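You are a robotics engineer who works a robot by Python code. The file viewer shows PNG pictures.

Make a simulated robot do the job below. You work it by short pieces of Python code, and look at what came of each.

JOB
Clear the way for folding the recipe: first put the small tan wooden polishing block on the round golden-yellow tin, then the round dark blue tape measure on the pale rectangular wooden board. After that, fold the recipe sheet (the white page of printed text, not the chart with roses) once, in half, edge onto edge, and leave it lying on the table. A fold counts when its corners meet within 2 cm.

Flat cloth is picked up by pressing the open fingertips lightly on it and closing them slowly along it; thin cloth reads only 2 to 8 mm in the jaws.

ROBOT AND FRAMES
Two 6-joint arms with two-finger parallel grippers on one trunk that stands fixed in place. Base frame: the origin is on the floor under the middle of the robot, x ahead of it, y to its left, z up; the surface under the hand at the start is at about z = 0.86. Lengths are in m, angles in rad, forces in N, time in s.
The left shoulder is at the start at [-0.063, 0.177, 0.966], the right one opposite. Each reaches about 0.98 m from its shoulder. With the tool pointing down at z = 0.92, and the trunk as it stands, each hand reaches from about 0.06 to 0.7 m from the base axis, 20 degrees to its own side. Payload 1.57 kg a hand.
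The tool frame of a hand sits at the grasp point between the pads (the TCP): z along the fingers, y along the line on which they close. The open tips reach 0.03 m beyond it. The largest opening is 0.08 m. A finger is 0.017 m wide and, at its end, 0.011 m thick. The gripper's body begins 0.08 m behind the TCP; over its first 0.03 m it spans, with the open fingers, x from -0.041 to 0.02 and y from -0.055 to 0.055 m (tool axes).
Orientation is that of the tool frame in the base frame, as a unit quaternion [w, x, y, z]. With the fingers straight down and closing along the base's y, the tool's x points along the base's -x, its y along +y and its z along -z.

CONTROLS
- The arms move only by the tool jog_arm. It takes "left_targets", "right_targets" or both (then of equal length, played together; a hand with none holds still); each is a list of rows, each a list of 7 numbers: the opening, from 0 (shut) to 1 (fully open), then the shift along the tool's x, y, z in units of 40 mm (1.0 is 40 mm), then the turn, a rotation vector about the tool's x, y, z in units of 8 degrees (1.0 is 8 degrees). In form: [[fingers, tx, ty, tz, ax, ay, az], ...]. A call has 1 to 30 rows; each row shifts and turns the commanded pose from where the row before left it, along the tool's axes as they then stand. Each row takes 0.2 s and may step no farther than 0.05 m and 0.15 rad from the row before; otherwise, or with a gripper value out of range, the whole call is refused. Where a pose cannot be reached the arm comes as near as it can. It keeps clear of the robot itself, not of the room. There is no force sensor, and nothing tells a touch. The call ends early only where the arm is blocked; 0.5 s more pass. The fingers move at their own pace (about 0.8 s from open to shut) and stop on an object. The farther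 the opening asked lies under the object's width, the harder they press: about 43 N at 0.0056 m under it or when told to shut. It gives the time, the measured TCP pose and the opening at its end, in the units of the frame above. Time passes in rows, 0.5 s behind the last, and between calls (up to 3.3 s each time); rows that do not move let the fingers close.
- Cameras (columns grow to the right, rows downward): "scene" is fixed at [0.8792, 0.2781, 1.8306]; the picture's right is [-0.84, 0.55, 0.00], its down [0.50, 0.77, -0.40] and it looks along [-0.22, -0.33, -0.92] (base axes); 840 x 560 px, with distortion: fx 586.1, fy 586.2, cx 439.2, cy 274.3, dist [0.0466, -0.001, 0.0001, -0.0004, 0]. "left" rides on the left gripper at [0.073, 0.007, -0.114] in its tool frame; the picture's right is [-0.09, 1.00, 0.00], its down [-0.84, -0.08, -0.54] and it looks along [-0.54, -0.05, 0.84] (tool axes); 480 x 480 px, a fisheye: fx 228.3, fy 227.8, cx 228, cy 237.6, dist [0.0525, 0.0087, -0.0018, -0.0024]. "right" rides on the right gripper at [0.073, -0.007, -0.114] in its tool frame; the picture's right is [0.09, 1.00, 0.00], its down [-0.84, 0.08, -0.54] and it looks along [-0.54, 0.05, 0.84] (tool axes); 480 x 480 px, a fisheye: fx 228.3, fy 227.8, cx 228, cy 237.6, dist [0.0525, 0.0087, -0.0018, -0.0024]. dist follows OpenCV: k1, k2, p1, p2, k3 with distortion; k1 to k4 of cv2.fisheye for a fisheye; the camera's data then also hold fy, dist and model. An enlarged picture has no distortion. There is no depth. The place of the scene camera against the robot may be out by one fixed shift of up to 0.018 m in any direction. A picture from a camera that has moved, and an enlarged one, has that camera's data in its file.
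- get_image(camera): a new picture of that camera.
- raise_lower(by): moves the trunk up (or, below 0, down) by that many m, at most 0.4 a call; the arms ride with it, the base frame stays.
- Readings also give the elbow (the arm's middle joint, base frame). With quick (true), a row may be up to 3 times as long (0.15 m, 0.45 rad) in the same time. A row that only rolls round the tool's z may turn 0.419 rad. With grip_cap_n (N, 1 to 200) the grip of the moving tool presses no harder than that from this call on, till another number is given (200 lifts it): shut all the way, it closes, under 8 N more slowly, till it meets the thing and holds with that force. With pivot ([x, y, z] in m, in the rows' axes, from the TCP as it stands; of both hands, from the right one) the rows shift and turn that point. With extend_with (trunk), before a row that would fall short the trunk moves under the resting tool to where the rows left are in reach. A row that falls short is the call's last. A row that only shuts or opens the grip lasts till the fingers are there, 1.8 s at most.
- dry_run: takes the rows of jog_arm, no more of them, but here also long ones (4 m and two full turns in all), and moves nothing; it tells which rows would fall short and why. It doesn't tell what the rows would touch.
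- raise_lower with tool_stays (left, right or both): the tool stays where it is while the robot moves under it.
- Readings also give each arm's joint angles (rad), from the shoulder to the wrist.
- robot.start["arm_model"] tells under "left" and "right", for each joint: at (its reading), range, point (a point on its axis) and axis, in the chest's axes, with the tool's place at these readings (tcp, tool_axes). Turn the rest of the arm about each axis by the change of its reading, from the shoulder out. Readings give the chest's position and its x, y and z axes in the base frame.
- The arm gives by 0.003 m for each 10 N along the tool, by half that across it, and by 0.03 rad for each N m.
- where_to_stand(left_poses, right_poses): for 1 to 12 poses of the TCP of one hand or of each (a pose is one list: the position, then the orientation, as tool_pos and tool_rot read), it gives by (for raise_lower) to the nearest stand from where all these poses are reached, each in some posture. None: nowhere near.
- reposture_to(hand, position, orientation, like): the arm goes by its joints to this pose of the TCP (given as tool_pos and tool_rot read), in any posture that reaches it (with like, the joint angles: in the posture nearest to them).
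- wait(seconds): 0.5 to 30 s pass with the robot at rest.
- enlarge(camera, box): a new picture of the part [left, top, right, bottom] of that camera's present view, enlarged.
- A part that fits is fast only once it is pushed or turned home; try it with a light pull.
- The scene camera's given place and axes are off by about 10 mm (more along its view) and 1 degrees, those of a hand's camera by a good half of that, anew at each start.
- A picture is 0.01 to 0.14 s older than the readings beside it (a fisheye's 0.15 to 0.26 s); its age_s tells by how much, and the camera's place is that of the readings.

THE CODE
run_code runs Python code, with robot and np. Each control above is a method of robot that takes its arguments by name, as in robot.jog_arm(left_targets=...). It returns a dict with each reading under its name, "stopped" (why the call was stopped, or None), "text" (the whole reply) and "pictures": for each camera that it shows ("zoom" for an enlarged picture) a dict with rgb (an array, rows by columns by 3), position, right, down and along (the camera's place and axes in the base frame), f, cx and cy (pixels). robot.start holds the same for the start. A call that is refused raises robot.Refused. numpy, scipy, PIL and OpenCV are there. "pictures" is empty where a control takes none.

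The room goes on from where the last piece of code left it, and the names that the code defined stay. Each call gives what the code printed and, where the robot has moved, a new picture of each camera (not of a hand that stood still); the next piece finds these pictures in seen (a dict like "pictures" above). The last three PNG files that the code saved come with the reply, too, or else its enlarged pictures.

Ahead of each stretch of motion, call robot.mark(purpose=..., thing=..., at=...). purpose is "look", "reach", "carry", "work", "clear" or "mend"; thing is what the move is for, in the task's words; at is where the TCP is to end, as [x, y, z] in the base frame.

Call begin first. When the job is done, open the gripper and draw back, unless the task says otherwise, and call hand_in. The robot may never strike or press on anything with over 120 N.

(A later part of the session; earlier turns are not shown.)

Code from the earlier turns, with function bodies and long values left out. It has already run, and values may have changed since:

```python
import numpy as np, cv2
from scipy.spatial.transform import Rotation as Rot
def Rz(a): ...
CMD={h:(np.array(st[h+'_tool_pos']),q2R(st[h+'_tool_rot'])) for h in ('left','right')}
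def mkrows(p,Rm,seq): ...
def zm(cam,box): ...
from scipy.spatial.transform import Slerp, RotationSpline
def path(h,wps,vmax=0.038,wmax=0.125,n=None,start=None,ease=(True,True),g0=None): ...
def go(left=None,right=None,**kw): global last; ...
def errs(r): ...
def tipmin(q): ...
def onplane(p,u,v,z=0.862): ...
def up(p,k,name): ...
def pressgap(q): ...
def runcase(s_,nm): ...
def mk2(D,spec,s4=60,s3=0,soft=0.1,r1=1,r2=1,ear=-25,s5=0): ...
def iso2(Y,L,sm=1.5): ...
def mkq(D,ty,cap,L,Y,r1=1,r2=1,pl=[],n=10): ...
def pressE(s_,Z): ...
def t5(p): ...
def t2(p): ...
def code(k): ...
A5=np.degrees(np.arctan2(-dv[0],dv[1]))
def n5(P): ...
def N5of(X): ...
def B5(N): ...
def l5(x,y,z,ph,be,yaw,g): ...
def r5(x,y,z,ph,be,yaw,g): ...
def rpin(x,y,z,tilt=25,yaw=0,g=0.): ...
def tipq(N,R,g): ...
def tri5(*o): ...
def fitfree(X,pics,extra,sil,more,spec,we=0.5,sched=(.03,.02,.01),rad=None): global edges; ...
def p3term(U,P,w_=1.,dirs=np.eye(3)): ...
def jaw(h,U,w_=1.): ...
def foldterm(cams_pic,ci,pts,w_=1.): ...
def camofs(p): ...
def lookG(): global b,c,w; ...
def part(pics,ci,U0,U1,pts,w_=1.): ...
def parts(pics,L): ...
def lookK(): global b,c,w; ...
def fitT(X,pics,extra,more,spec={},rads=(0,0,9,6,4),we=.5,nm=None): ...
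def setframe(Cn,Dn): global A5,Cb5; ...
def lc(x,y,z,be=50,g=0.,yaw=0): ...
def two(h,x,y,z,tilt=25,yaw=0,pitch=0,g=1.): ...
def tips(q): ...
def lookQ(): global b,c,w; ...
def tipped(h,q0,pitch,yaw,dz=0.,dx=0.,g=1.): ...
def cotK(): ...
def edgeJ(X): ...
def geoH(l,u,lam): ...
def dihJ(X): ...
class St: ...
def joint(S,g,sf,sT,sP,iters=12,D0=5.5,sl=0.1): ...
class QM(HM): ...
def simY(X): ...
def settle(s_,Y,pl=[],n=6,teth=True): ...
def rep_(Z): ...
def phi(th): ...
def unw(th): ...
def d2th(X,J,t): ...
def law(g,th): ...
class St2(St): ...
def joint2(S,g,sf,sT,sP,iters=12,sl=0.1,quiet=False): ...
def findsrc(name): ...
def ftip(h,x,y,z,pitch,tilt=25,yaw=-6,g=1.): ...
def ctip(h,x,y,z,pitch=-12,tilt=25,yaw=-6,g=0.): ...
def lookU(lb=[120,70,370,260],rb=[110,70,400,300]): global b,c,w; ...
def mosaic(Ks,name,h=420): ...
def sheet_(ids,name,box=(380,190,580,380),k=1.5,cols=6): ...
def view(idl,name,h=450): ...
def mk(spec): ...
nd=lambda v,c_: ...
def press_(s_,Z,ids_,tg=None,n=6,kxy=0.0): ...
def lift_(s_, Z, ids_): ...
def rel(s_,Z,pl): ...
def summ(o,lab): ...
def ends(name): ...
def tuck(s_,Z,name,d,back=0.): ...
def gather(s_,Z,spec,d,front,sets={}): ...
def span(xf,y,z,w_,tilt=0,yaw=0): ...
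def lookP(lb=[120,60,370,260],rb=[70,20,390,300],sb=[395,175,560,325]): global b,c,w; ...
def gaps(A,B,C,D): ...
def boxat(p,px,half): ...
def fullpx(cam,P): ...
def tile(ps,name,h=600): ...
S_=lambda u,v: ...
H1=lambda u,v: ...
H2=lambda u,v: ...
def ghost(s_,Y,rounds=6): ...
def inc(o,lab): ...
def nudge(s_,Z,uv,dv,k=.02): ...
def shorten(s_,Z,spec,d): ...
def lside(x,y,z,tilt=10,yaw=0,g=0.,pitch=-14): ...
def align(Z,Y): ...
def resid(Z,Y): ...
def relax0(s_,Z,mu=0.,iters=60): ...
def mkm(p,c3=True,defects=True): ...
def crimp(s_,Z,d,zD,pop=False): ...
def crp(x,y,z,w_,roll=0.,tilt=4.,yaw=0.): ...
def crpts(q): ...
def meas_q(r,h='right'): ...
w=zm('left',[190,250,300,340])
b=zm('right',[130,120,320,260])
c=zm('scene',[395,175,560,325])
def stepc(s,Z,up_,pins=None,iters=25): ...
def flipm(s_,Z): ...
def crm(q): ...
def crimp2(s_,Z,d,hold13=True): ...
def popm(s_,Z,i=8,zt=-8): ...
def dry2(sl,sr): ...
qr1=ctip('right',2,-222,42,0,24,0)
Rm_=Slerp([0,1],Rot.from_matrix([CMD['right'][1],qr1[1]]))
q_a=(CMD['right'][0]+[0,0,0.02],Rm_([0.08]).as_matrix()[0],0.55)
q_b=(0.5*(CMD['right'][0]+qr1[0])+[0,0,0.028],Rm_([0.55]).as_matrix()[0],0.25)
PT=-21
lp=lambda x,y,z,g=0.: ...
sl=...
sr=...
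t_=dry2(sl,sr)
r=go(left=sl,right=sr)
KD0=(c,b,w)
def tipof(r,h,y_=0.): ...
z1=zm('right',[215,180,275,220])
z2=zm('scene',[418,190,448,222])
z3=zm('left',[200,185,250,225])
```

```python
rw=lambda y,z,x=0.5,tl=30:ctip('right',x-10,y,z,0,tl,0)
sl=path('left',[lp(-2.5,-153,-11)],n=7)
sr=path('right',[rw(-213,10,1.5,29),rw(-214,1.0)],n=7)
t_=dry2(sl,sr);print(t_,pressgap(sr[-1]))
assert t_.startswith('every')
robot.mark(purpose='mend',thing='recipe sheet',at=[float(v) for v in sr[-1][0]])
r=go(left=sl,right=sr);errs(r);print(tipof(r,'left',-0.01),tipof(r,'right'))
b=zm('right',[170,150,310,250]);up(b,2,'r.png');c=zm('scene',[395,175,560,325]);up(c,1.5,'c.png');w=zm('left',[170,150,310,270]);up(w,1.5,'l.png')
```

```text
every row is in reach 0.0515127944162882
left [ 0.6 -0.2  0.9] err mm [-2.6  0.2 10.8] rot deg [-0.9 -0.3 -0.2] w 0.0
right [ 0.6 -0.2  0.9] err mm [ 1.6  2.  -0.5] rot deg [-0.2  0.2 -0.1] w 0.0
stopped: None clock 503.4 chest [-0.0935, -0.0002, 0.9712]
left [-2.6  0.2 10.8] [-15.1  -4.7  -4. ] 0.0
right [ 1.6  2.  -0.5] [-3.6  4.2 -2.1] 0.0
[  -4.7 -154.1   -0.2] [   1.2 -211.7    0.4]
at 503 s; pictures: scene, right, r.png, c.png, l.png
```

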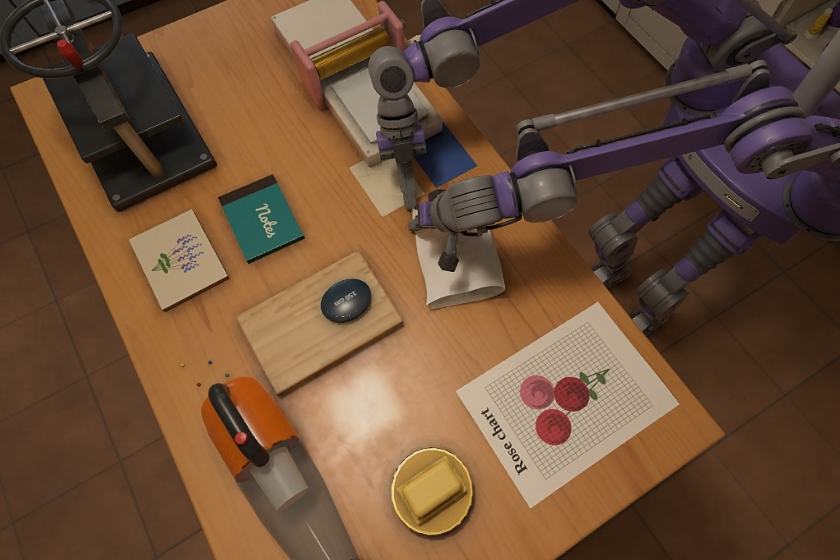

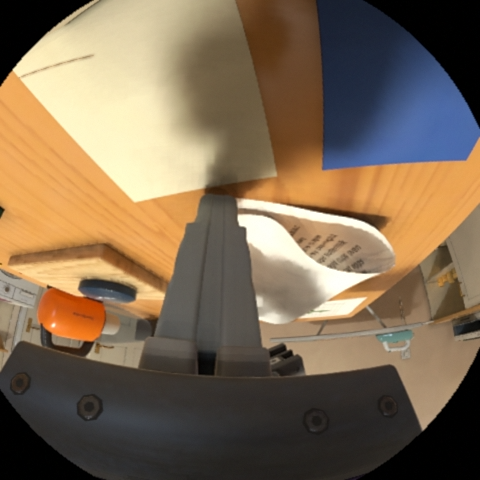

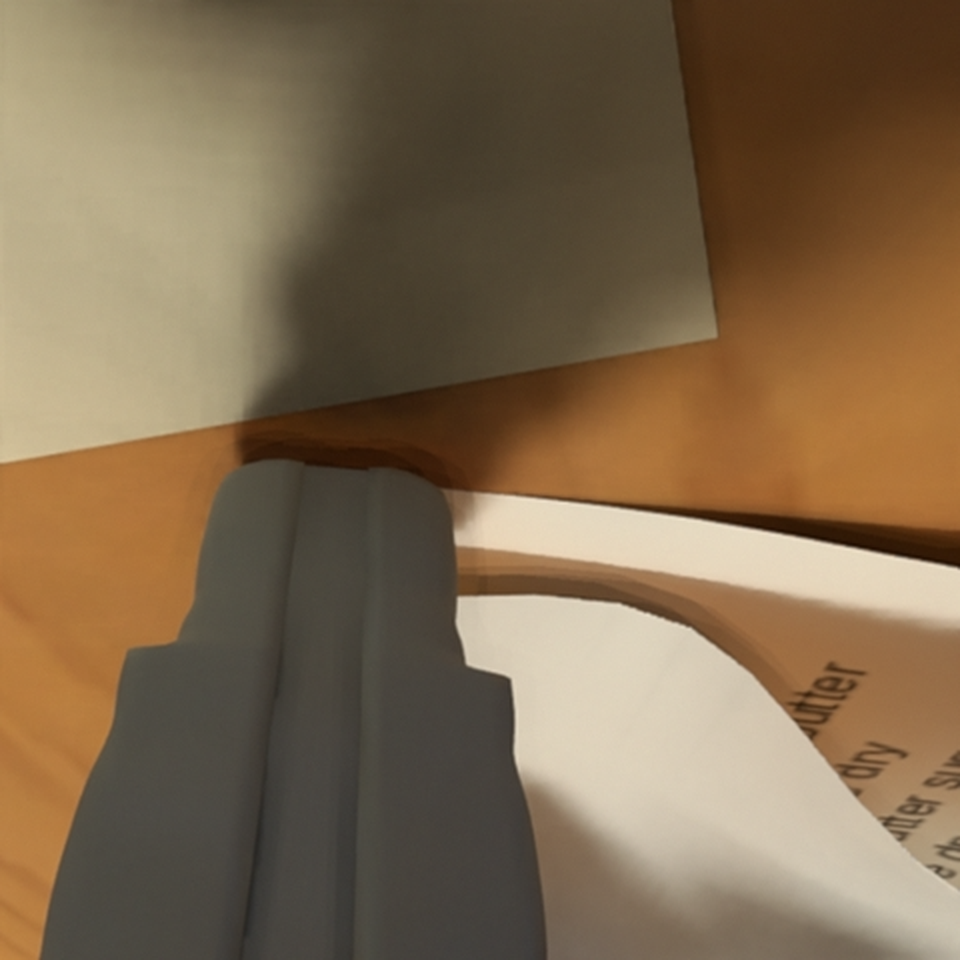

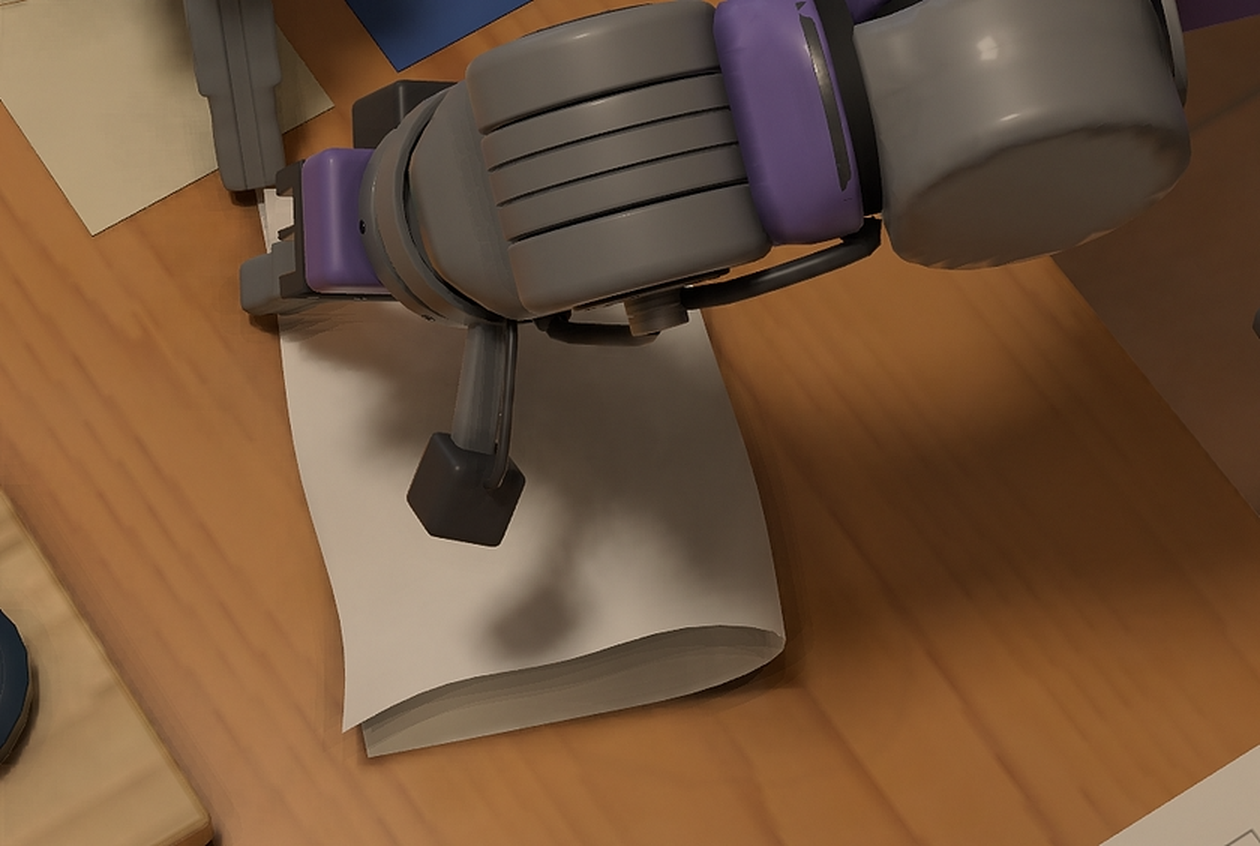

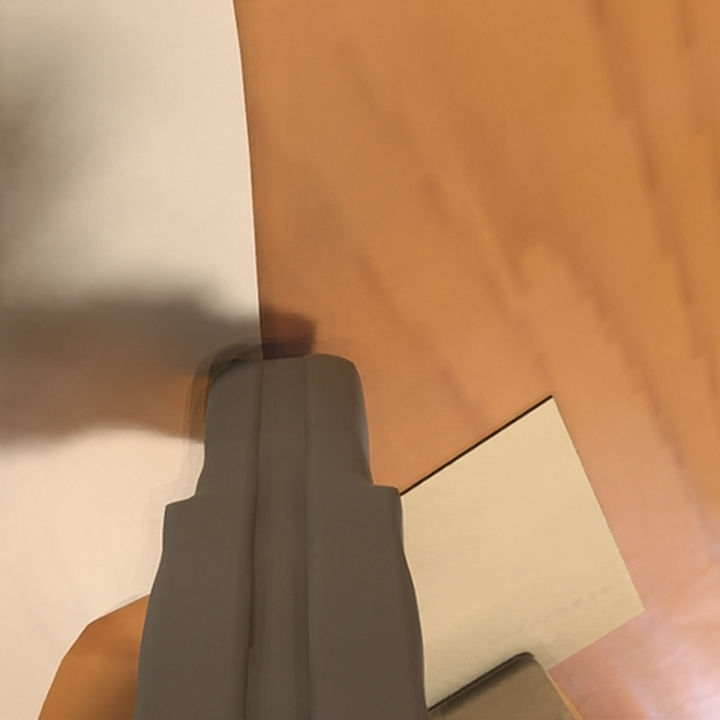

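```python
KD1=(c,b,w)
sr=[rw(-214.3,-1.5),rw(-214.5,-4.5),rw(-214,-6),rw(-212.5,-6),rw(-210.5,-6),rw(-209,-6),rw(-208.5,-6)]
robot.mark(purpose='mend',thing='recipe sheet',at=[float(v) for v in sr[-1][0]])
r=go(right=sr);errs(r);print(tipof(r,'left',-0.01),tipof(r,'right'))
def look3():
    global b,c,w
    b=zm('right',[170,150,310,250]);up(b,2,'r.png');c=zm('scene',[395,175,560,325]);up(c,1.5,'c.png');w=zm('left',[170,150,310,270]);up(w,1.5,'l.png')
look3()
```

```text
left [ 0.6 -0.2  0.9] err mm [-2.8  0.2 10.8] rot deg [-0.8 -0.4 -0.2] w 0.0
right [ 0.6 -0.2  0.9] err mm [-2.1 -3.5  5.6] rot deg [-0.4  0.1 -0.3] w 0.0
stopped: None clock 504.9 chest [-0.0951, 0.0004, 0.9707]
left [-2.8  0.2 10.8] [-14.1  -6.3  -3.5] 0.0
right [-2.1 -3.5  5.6] [-6.3  2.3 -4.6] 0.0
[  -4.9 -154.2   -0.2] [  -0.1 -212.7   -0.5]
at 505 s; pictures: scene, r.png, c.png, l.png
```

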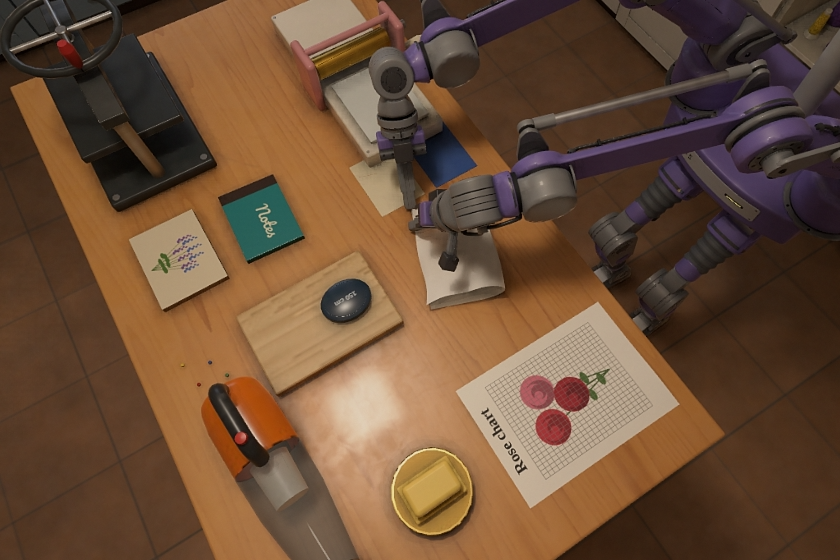

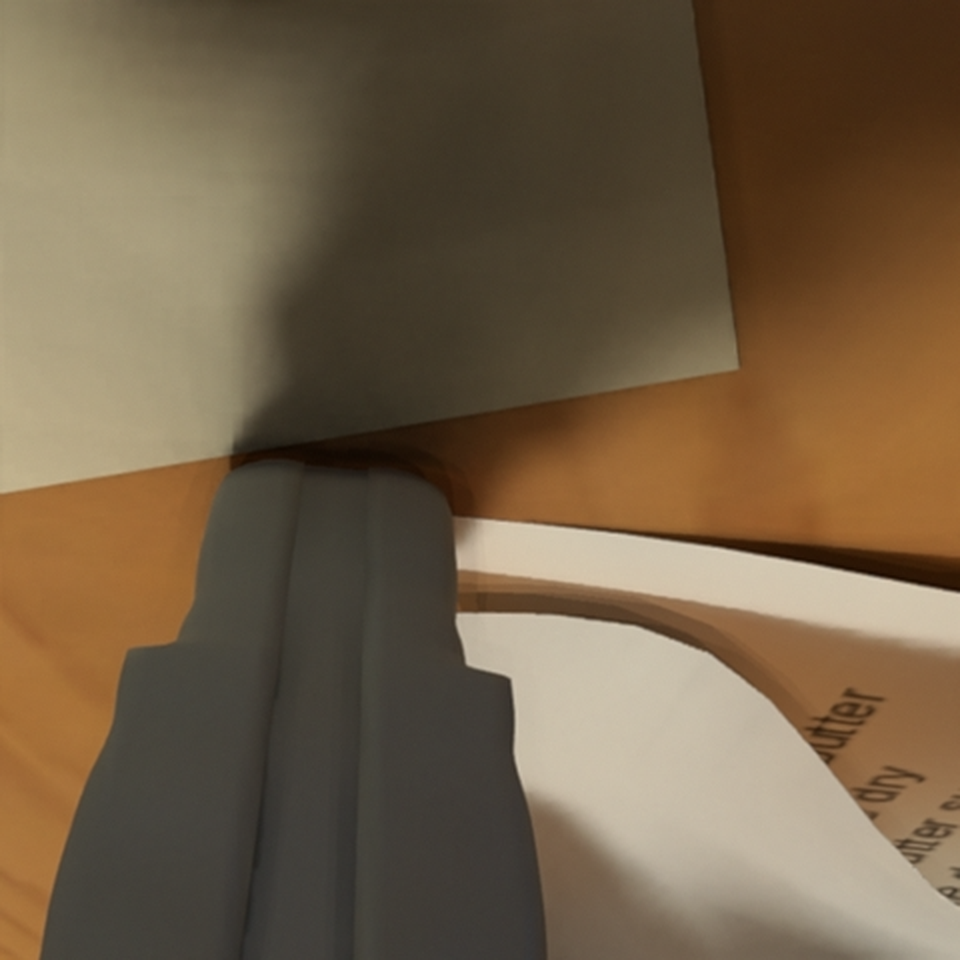

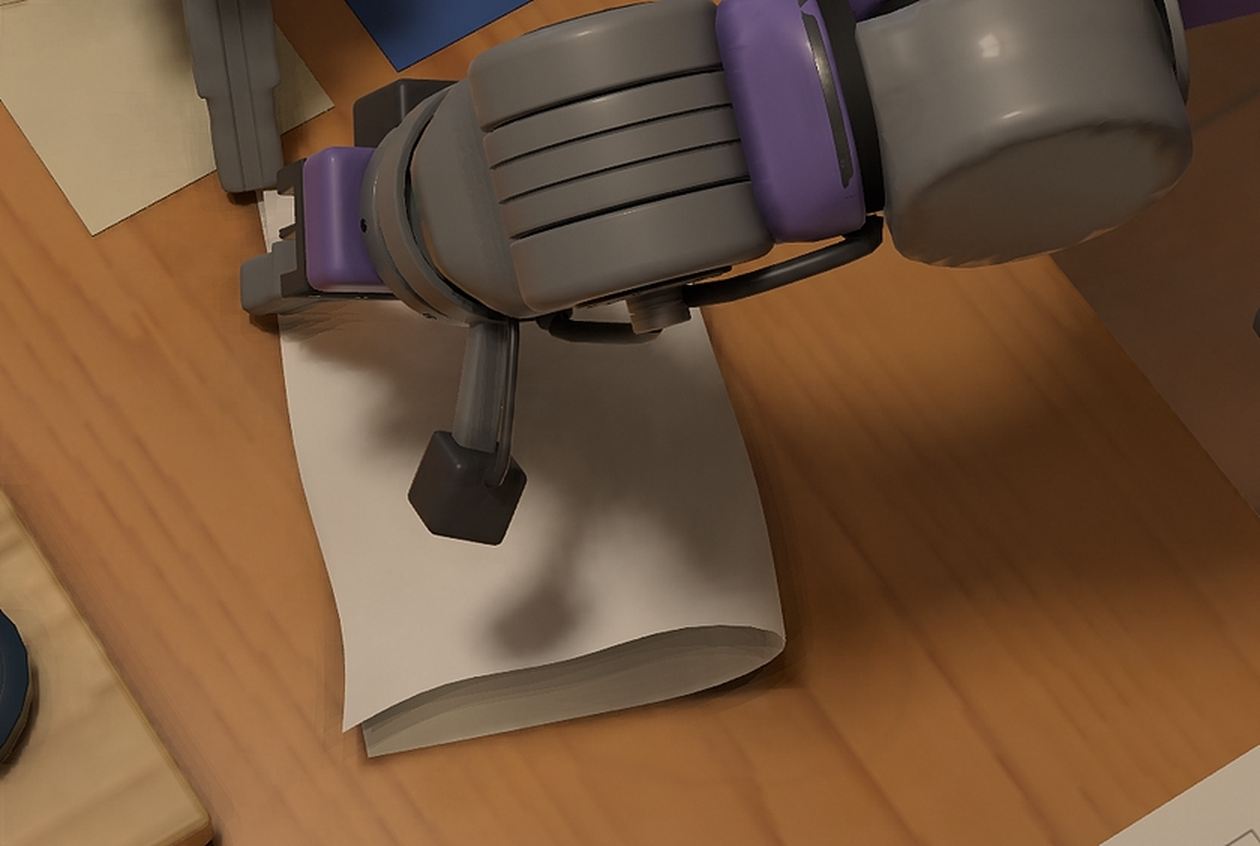

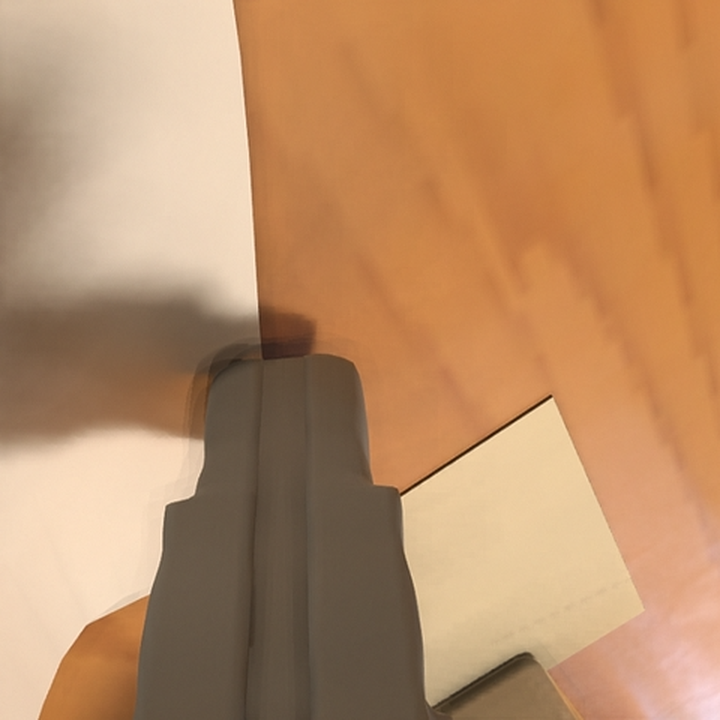

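```python
KD2=(c,b,w)
sr=[rw(y_,z_,1.2) for y_,z_ in ((-207.5,-5.7),(-206,-5.4),(-204.5,-5.3),(-203.3,-5.3),(-202.7,-5.3))]
robot.mark(purpose='mend',thing='recipe sheet',at=[float(v) for v in sr[-1][0]])
r=go(right=sr);errs(r);print(tipof(r,'left',-0.01),tipof(r,'right'))
def frc(r,h):
    P,R,g=meas_q(r,h);e=CMD[h][1].T@(P-CMD[h][0])*1000;return Rz(-A5)@CMD[h][1]@(e/np.array([.15,.15,.3]))
print('F',frc(r,'left'),frc(r,'right'))
look3()
```

```text
left [ 0.6 -0.2  0.9] err mm [-2.8  0.2 10.8] rot deg [-0.8 -0.5 -0.2] w 0.0
right [ 0.6 -0.2  0.9] err mm [-0.5 -5.5  3.5] rot deg [-0.5  0.5 -0.1] w 0.0
stopped: None clock 506.1 chest [-0.0951, 0.0002, 0.9707]
left [-2.8  0.2 10.8] [-13.   -7.9  -3. ] 0.0
right [-0.5 -5.5  3.5] [-8.4  7.9 -1.7] 0.0
[  -4.8 -154.1   -0.2] [   2.6 -208.3   -1.9]
F [ -7.2 -17.8  43.2] [ 10.  -25.8   6.8]
at 506 s; pictures: scene, right, r.png, c.png, l.png
```

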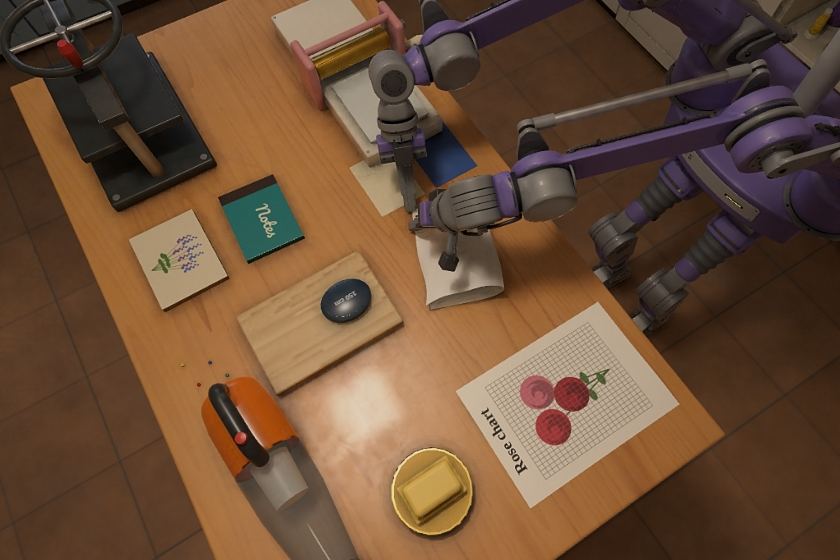

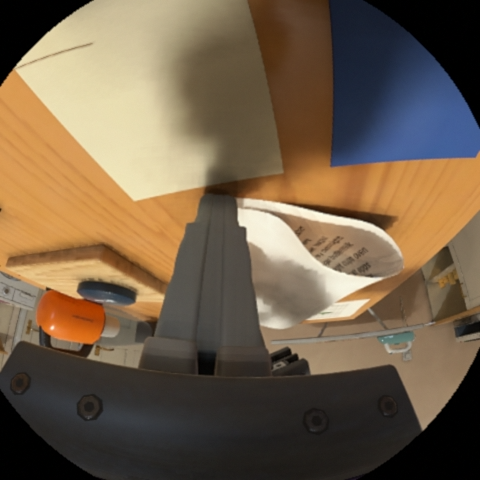

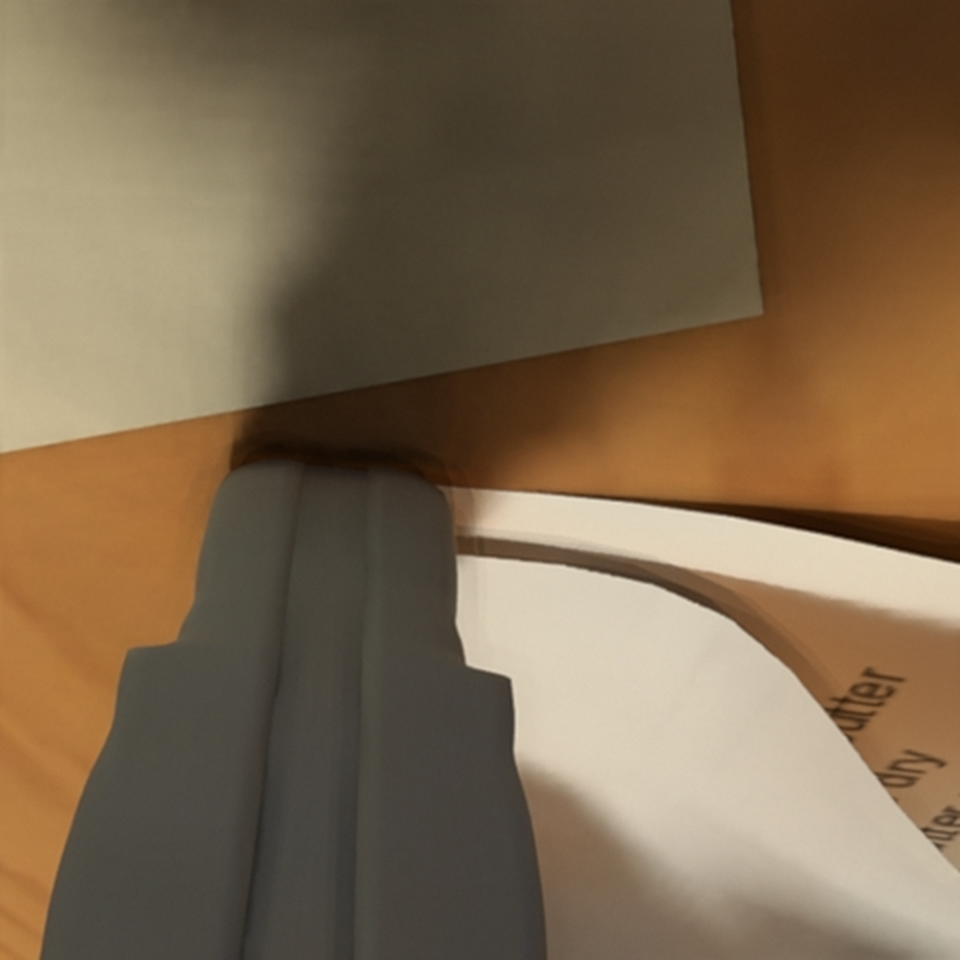

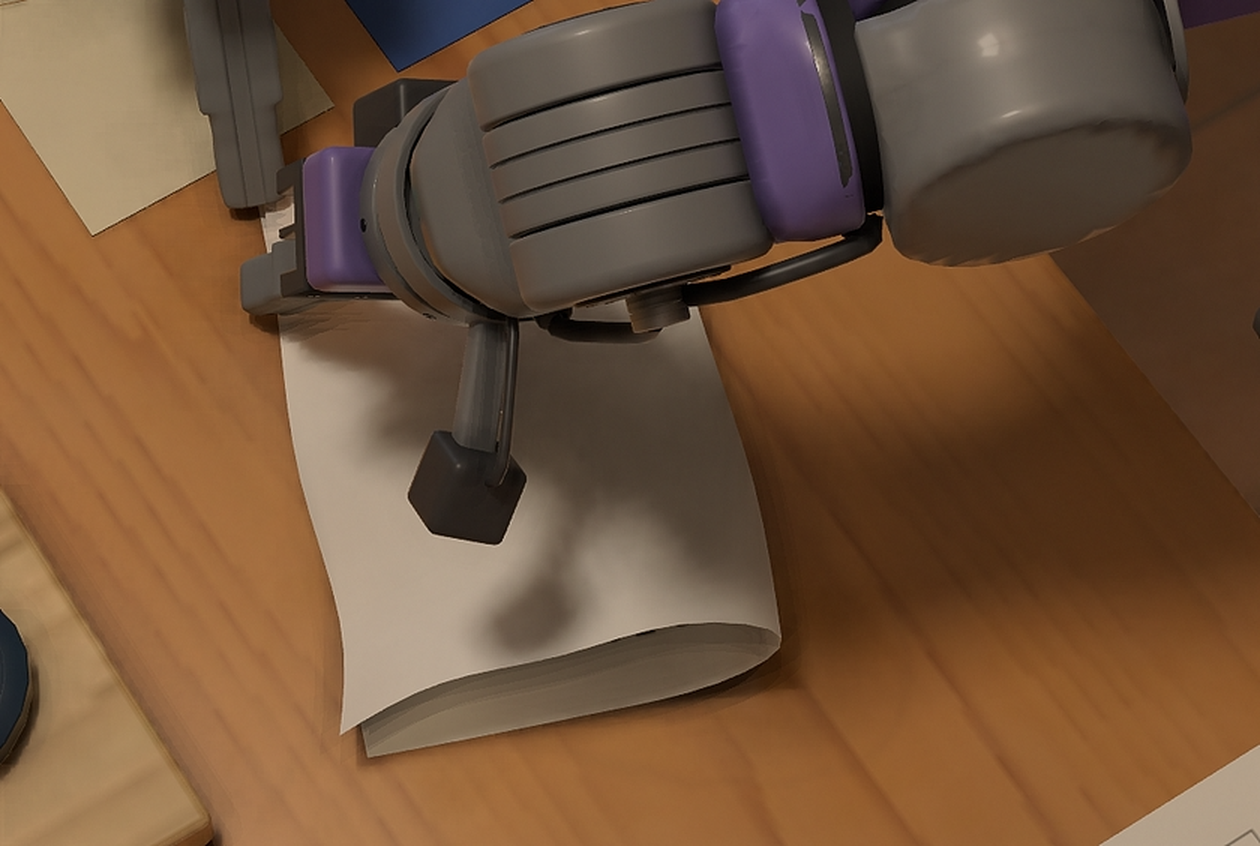

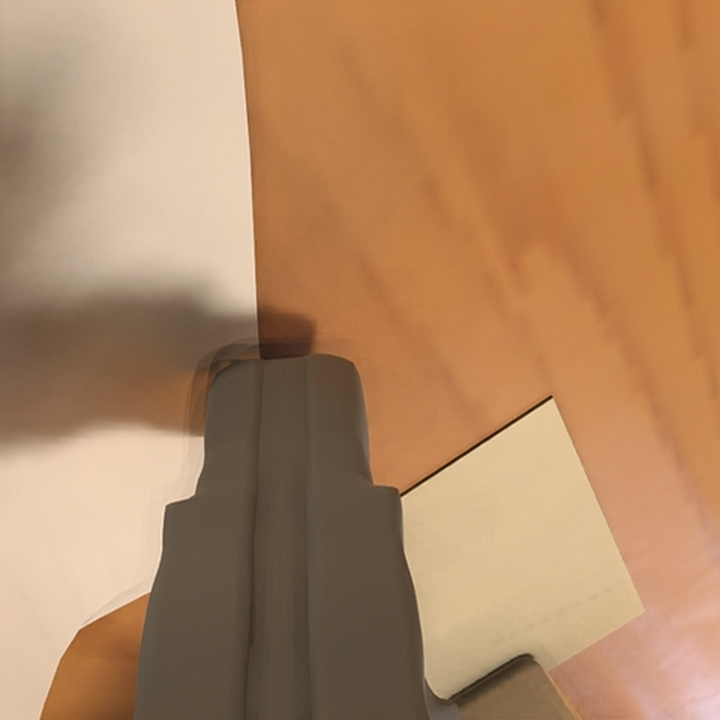

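```python
KD3=(c,b,w)
def edgeD(b_,pe,pc,pe2): 
    cc=n5(onplane(b_,*t2(pc),0.861));return (n5(onplane(b_,*t2(pe),0.8612))-cc).round(1),(n5(onplane(b_,*t2(pe2),0.8612))-cc).round(1),cc.round(1)
print(edgeD(KD1[1],(470,491),(717,337),(690,518)))
print(edgeD(KD2[1],(470,517),(738,369),(710,547)))
print(edgeD(KD3[1],(470,488),(763,315),(730,517)))
```

```text
(array([17.4, 22.1,  0.2]), array([-4. , 23.7,  0.2]), array([ -28.1, -230.1,    0. ]))
(array([19.5, 22.5,  0.2]), array([-4.3, 24.2,  0.2]), array([ -30.5, -229. ,    0. ]))
(array([20.3, 24. ,  0.2]), array([-4.6, 25.4,  0.2]), array([ -29.5, -229.1,    0. ]))
at 506 s; pictures: none, as the robot has not moved
```

```python
sr=[rw(y_,z_,1.0) for y_,z_ in ((-202,-5.9),(-200.7,-6.6),(-199.3,-7.2),(-198.2,-7.6),(-197.7,-7.7))]
robot.mark(purpose='mend',thing='recipe sheet',at=[float(v) for v in sr[-1][0]])
r=go(right=sr);errs(r);print(tipof(r,'left',-0.01),tipof(r,'right'))
print('F',frc(r,'left'),frc(r,'right'))
look3()
```

```text
left [ 0.6 -0.2  0.9] err mm [-3.   0.5 10.8] rot deg [-0.8 -0.5 -0.1] w 0.0
right [ 0.6 -0.2  0.9] err mm [-2.4 -5.9  5.6] rot deg [-0.8  0.3 -0.4] w 0.0
stopped: None clock 507.7 chest [-0.0954, 0.0001, 0.9707]
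left [-3.   0.5 10.8] [-13.6  -7.8  -2. ] 0.0
right [-2.4 -5.9  5.6] [-13.4   5.7  -6.7] 0.0
[  -5.1 -153.9   -0.2] [   0.9 -204.5   -2.2]
F [ -8.9 -16.6  42.7] [ -0.9 -29.2  14. ]
at 508 s; pictures: scene, right, r.png, c.png, l.png
```

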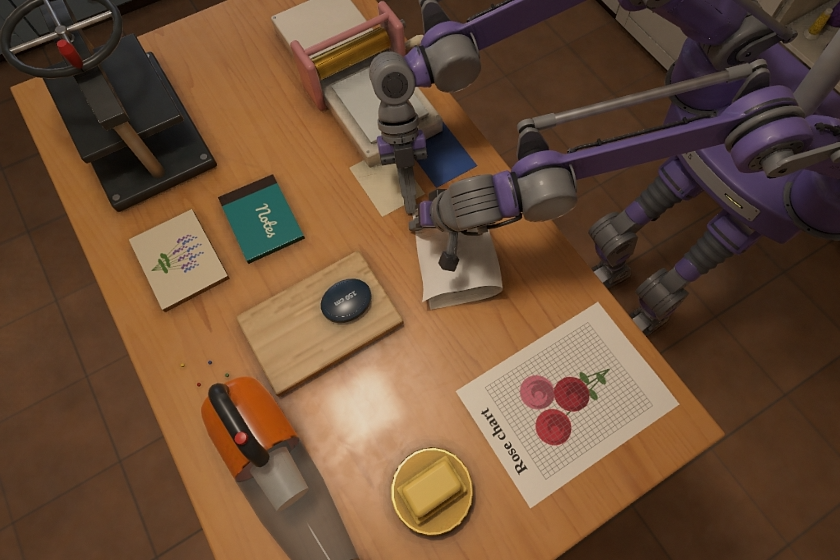

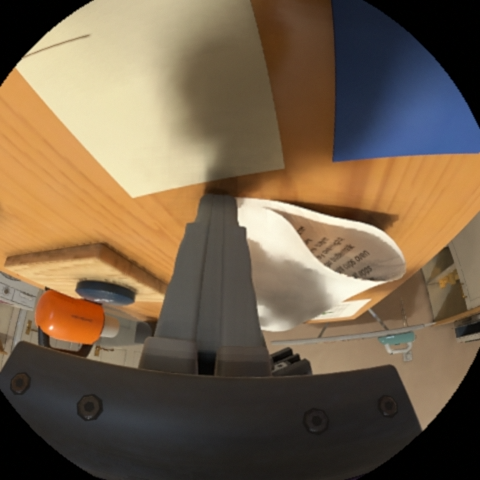

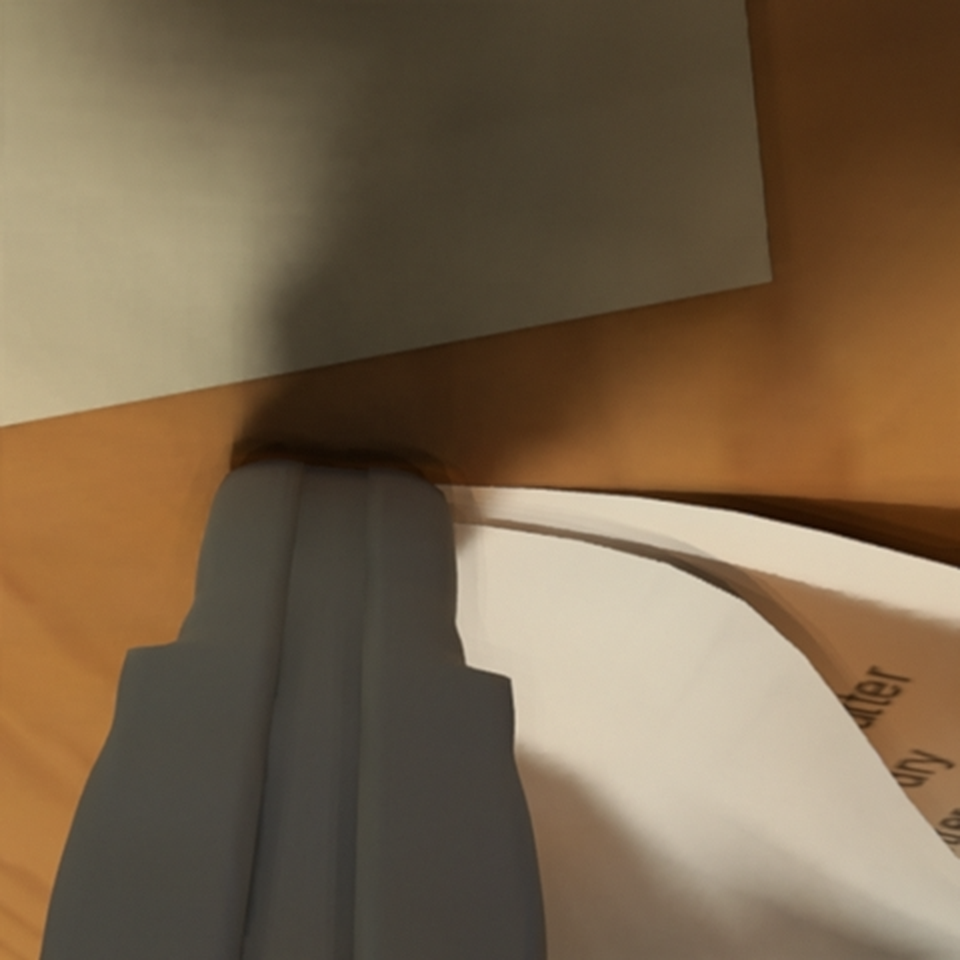

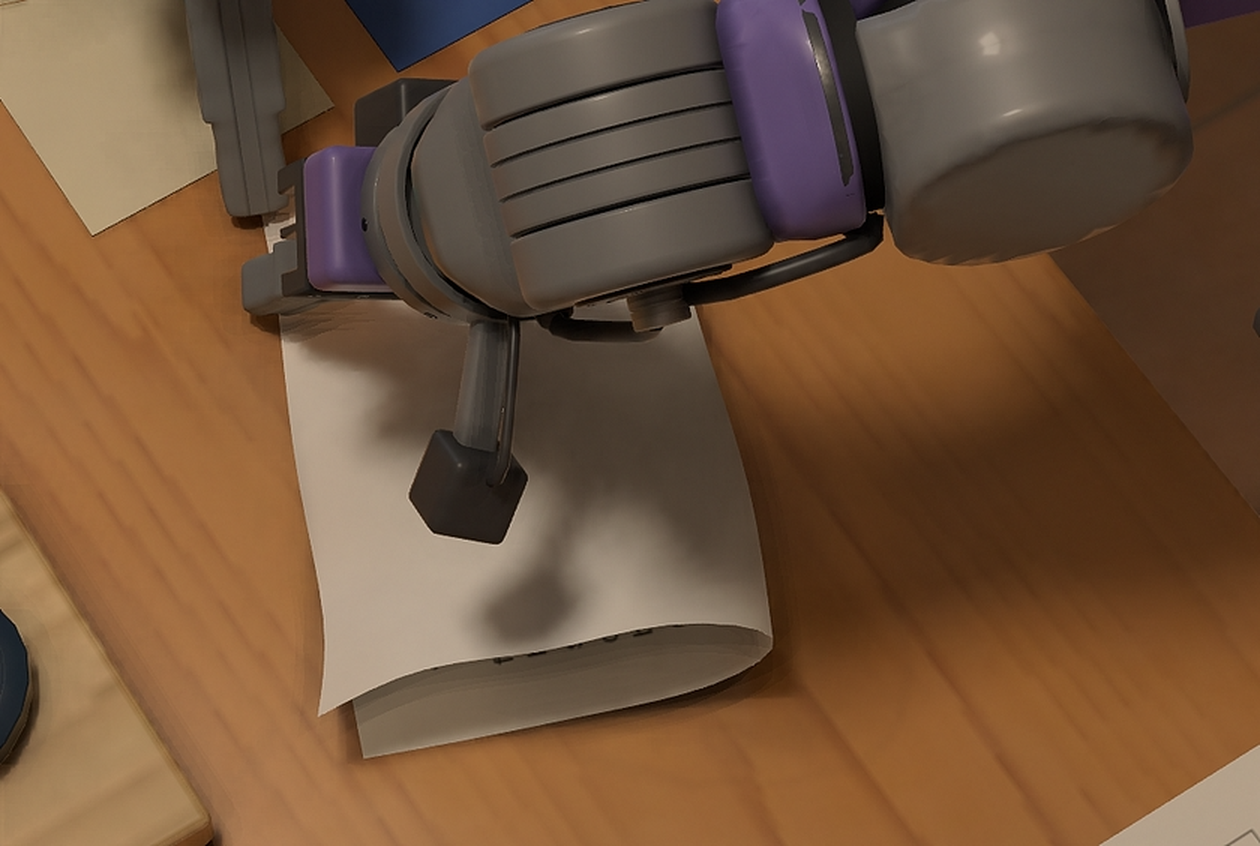

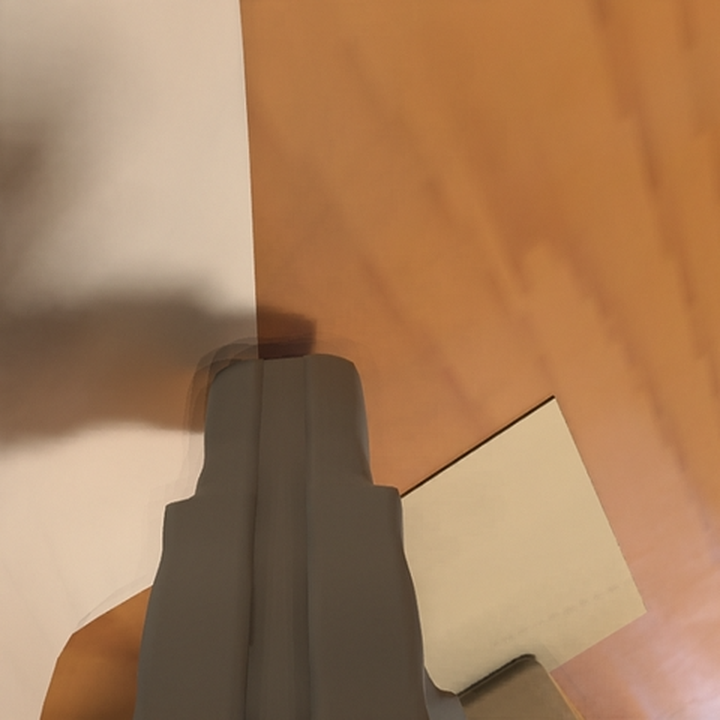

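```python
KD4=(c,b,w);print(edgeD(b,(470,486),(771,281),(740,509)))
sr=[rw(y_,z_,1.0) for y_,z_ in ((-199.5,-6),(-202.5,-3.5),(-205.5,-1),(-208.5,0.5),(-211,1.2),(-212,1.5))]
robot.mark(purpose='mend',thing='recipe sheet',at=[float(v) for v in sr[-1][0]])
r=go(right=sr);errs(r);print(tipof(r,'left',-0.01),tipof(r,'right'))
print('F',frc(r,'left'),frc(r,'right'))
look3()
```

```text
(array([19.7, 26.9,  0.2]), array([-5.5, 27.3,  0.2]), array([ -29.3, -229. ,    0. ]))
left [ 0.6 -0.2  0.9] err mm [-2.8  0.5 10.8] rot deg [-0.8 -0.1 -0.2] w 0.0
right [ 0.6 -0.2  0.9] err mm [0.6 1.1 0.8] rot deg [-0.4  0.1 -0.2] w 0.0
stopped: None clock 509.5 chest [-0.0929, 0.0009, 0.9699]
left [-2.8  0.5 10.8] [-14.4  -1.5  -3. ] 0.0
right [0.6 1.1 0.8] [-6.7  2.  -3. ] 0.0
[  -5.1 -154.    -0.2] [   1.2 -210.9    2.2]
F [ -7.7 -16.1  42.8] [1.2 8.6 5.1]
at 510 s; pictures: scene, right, r.png, c.png, l.png
```

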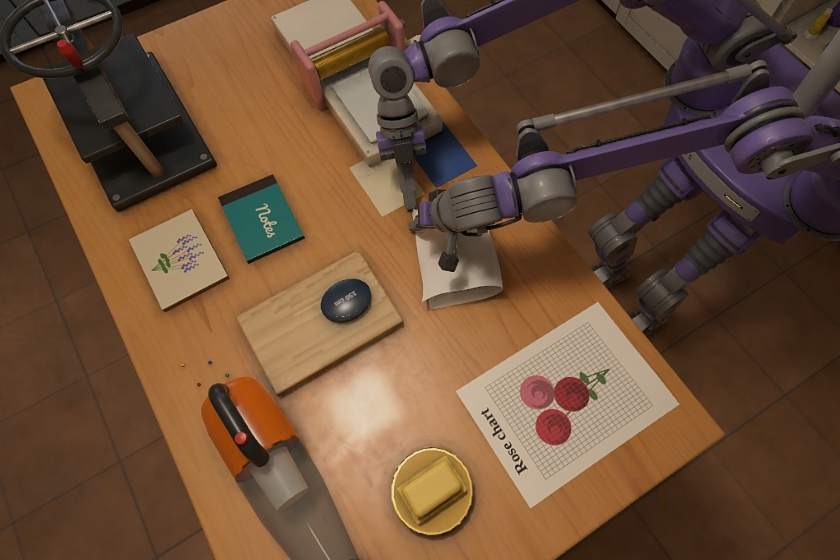

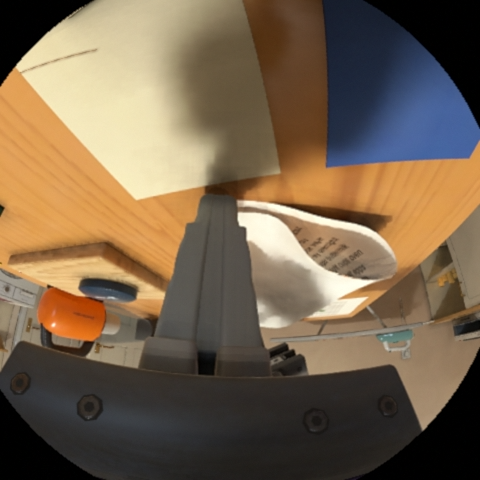

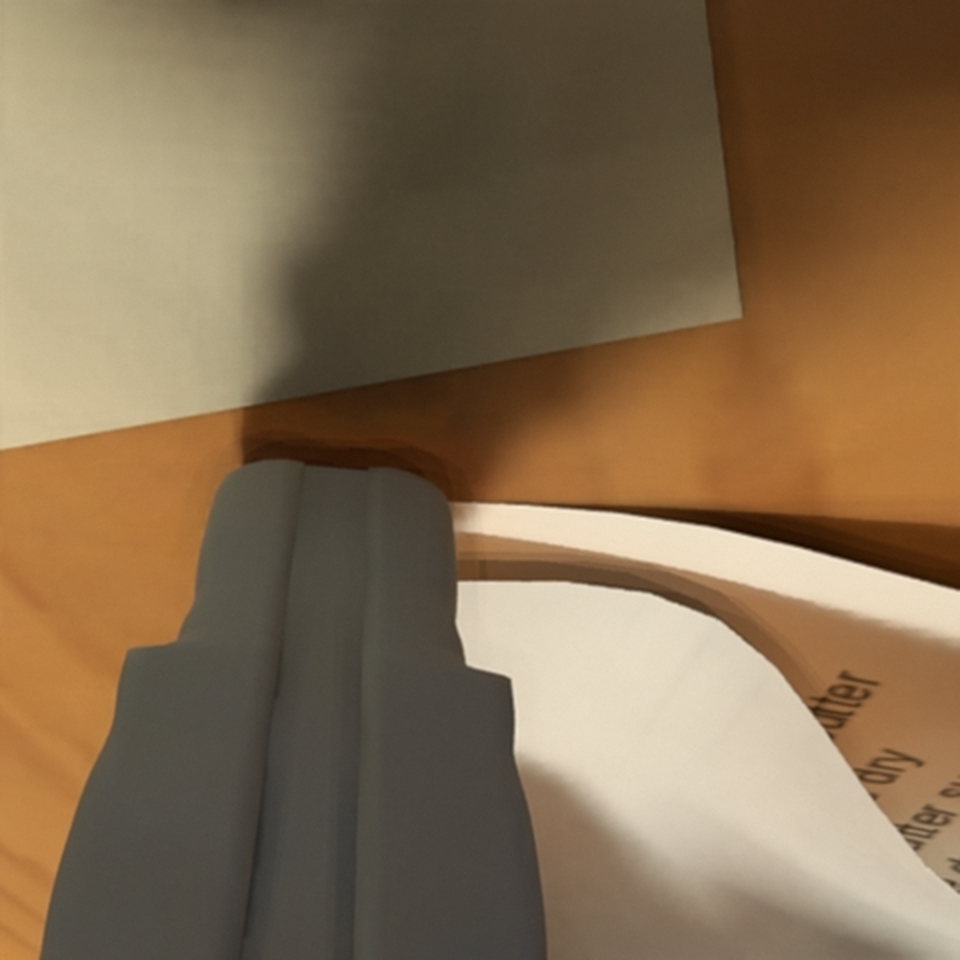

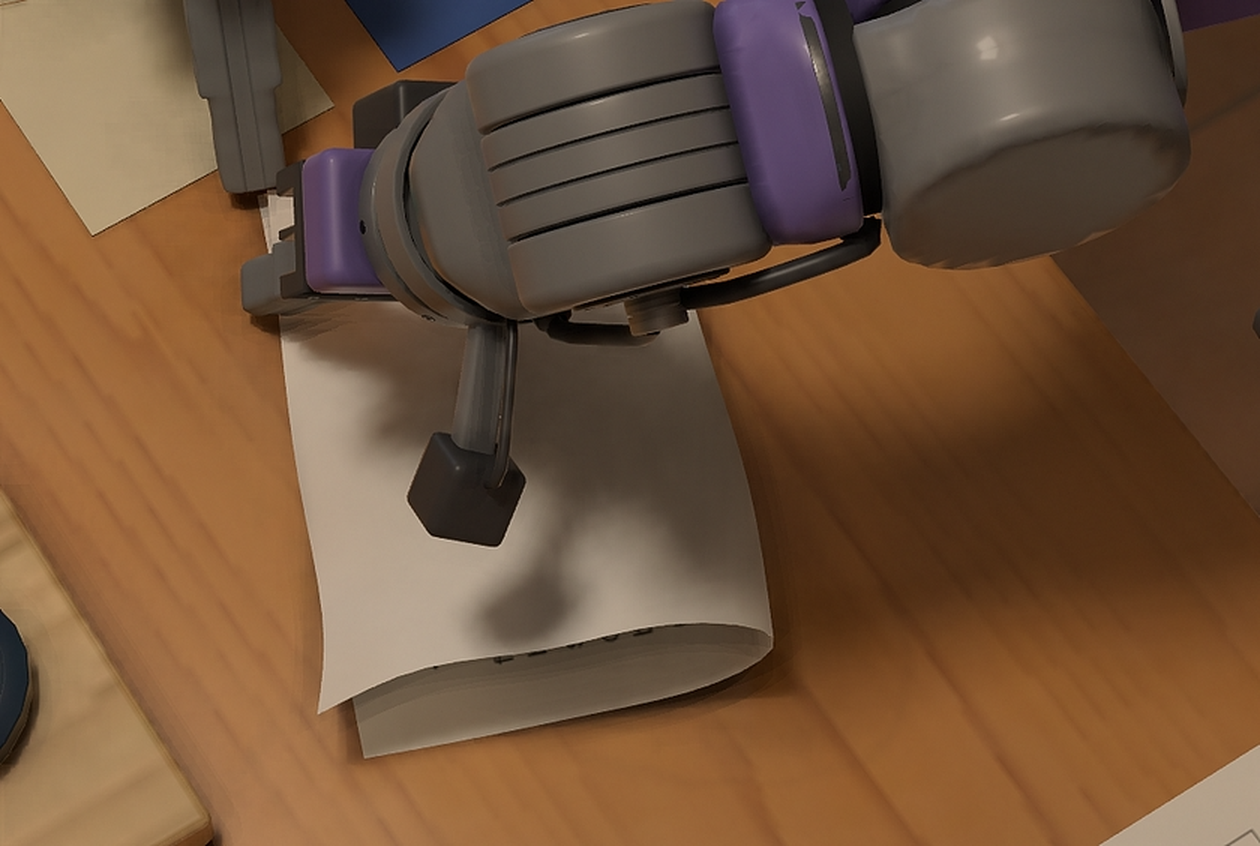

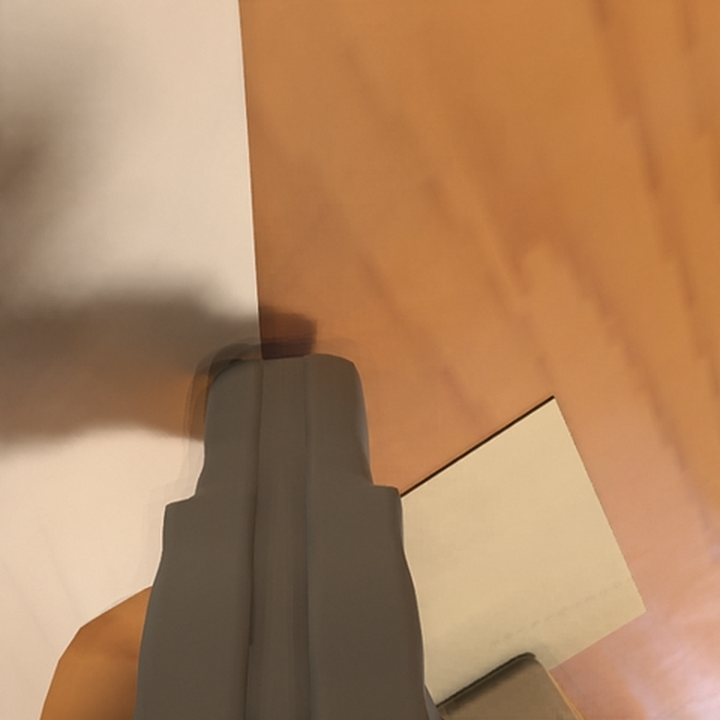

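```python
KD5=(c,b,w);print(edgeD(b,(470,503),(741,318),(715,524)))
print('D scene',n5(onplane(c,*t5((259,196)),0.861)),n5(onplane(KD0[0],*t5((253,175)),0.865)))
z2=zm('scene',[418,190,448,222]);up(z2,1.5,'m1.png');up(zm('right',[200,120,440,340]),2,'r.png')
```

```text
(array([18.8, 26.6,  0.2]), array([-5.3, 26.9,  0.2]), array([ -28.9, -230.1,    0. ]))
D scene [  -1.  -199.8    0. ] [  -0.2 -205.8    4. ]
at 510 s; pictures: m1.png, r.png
```

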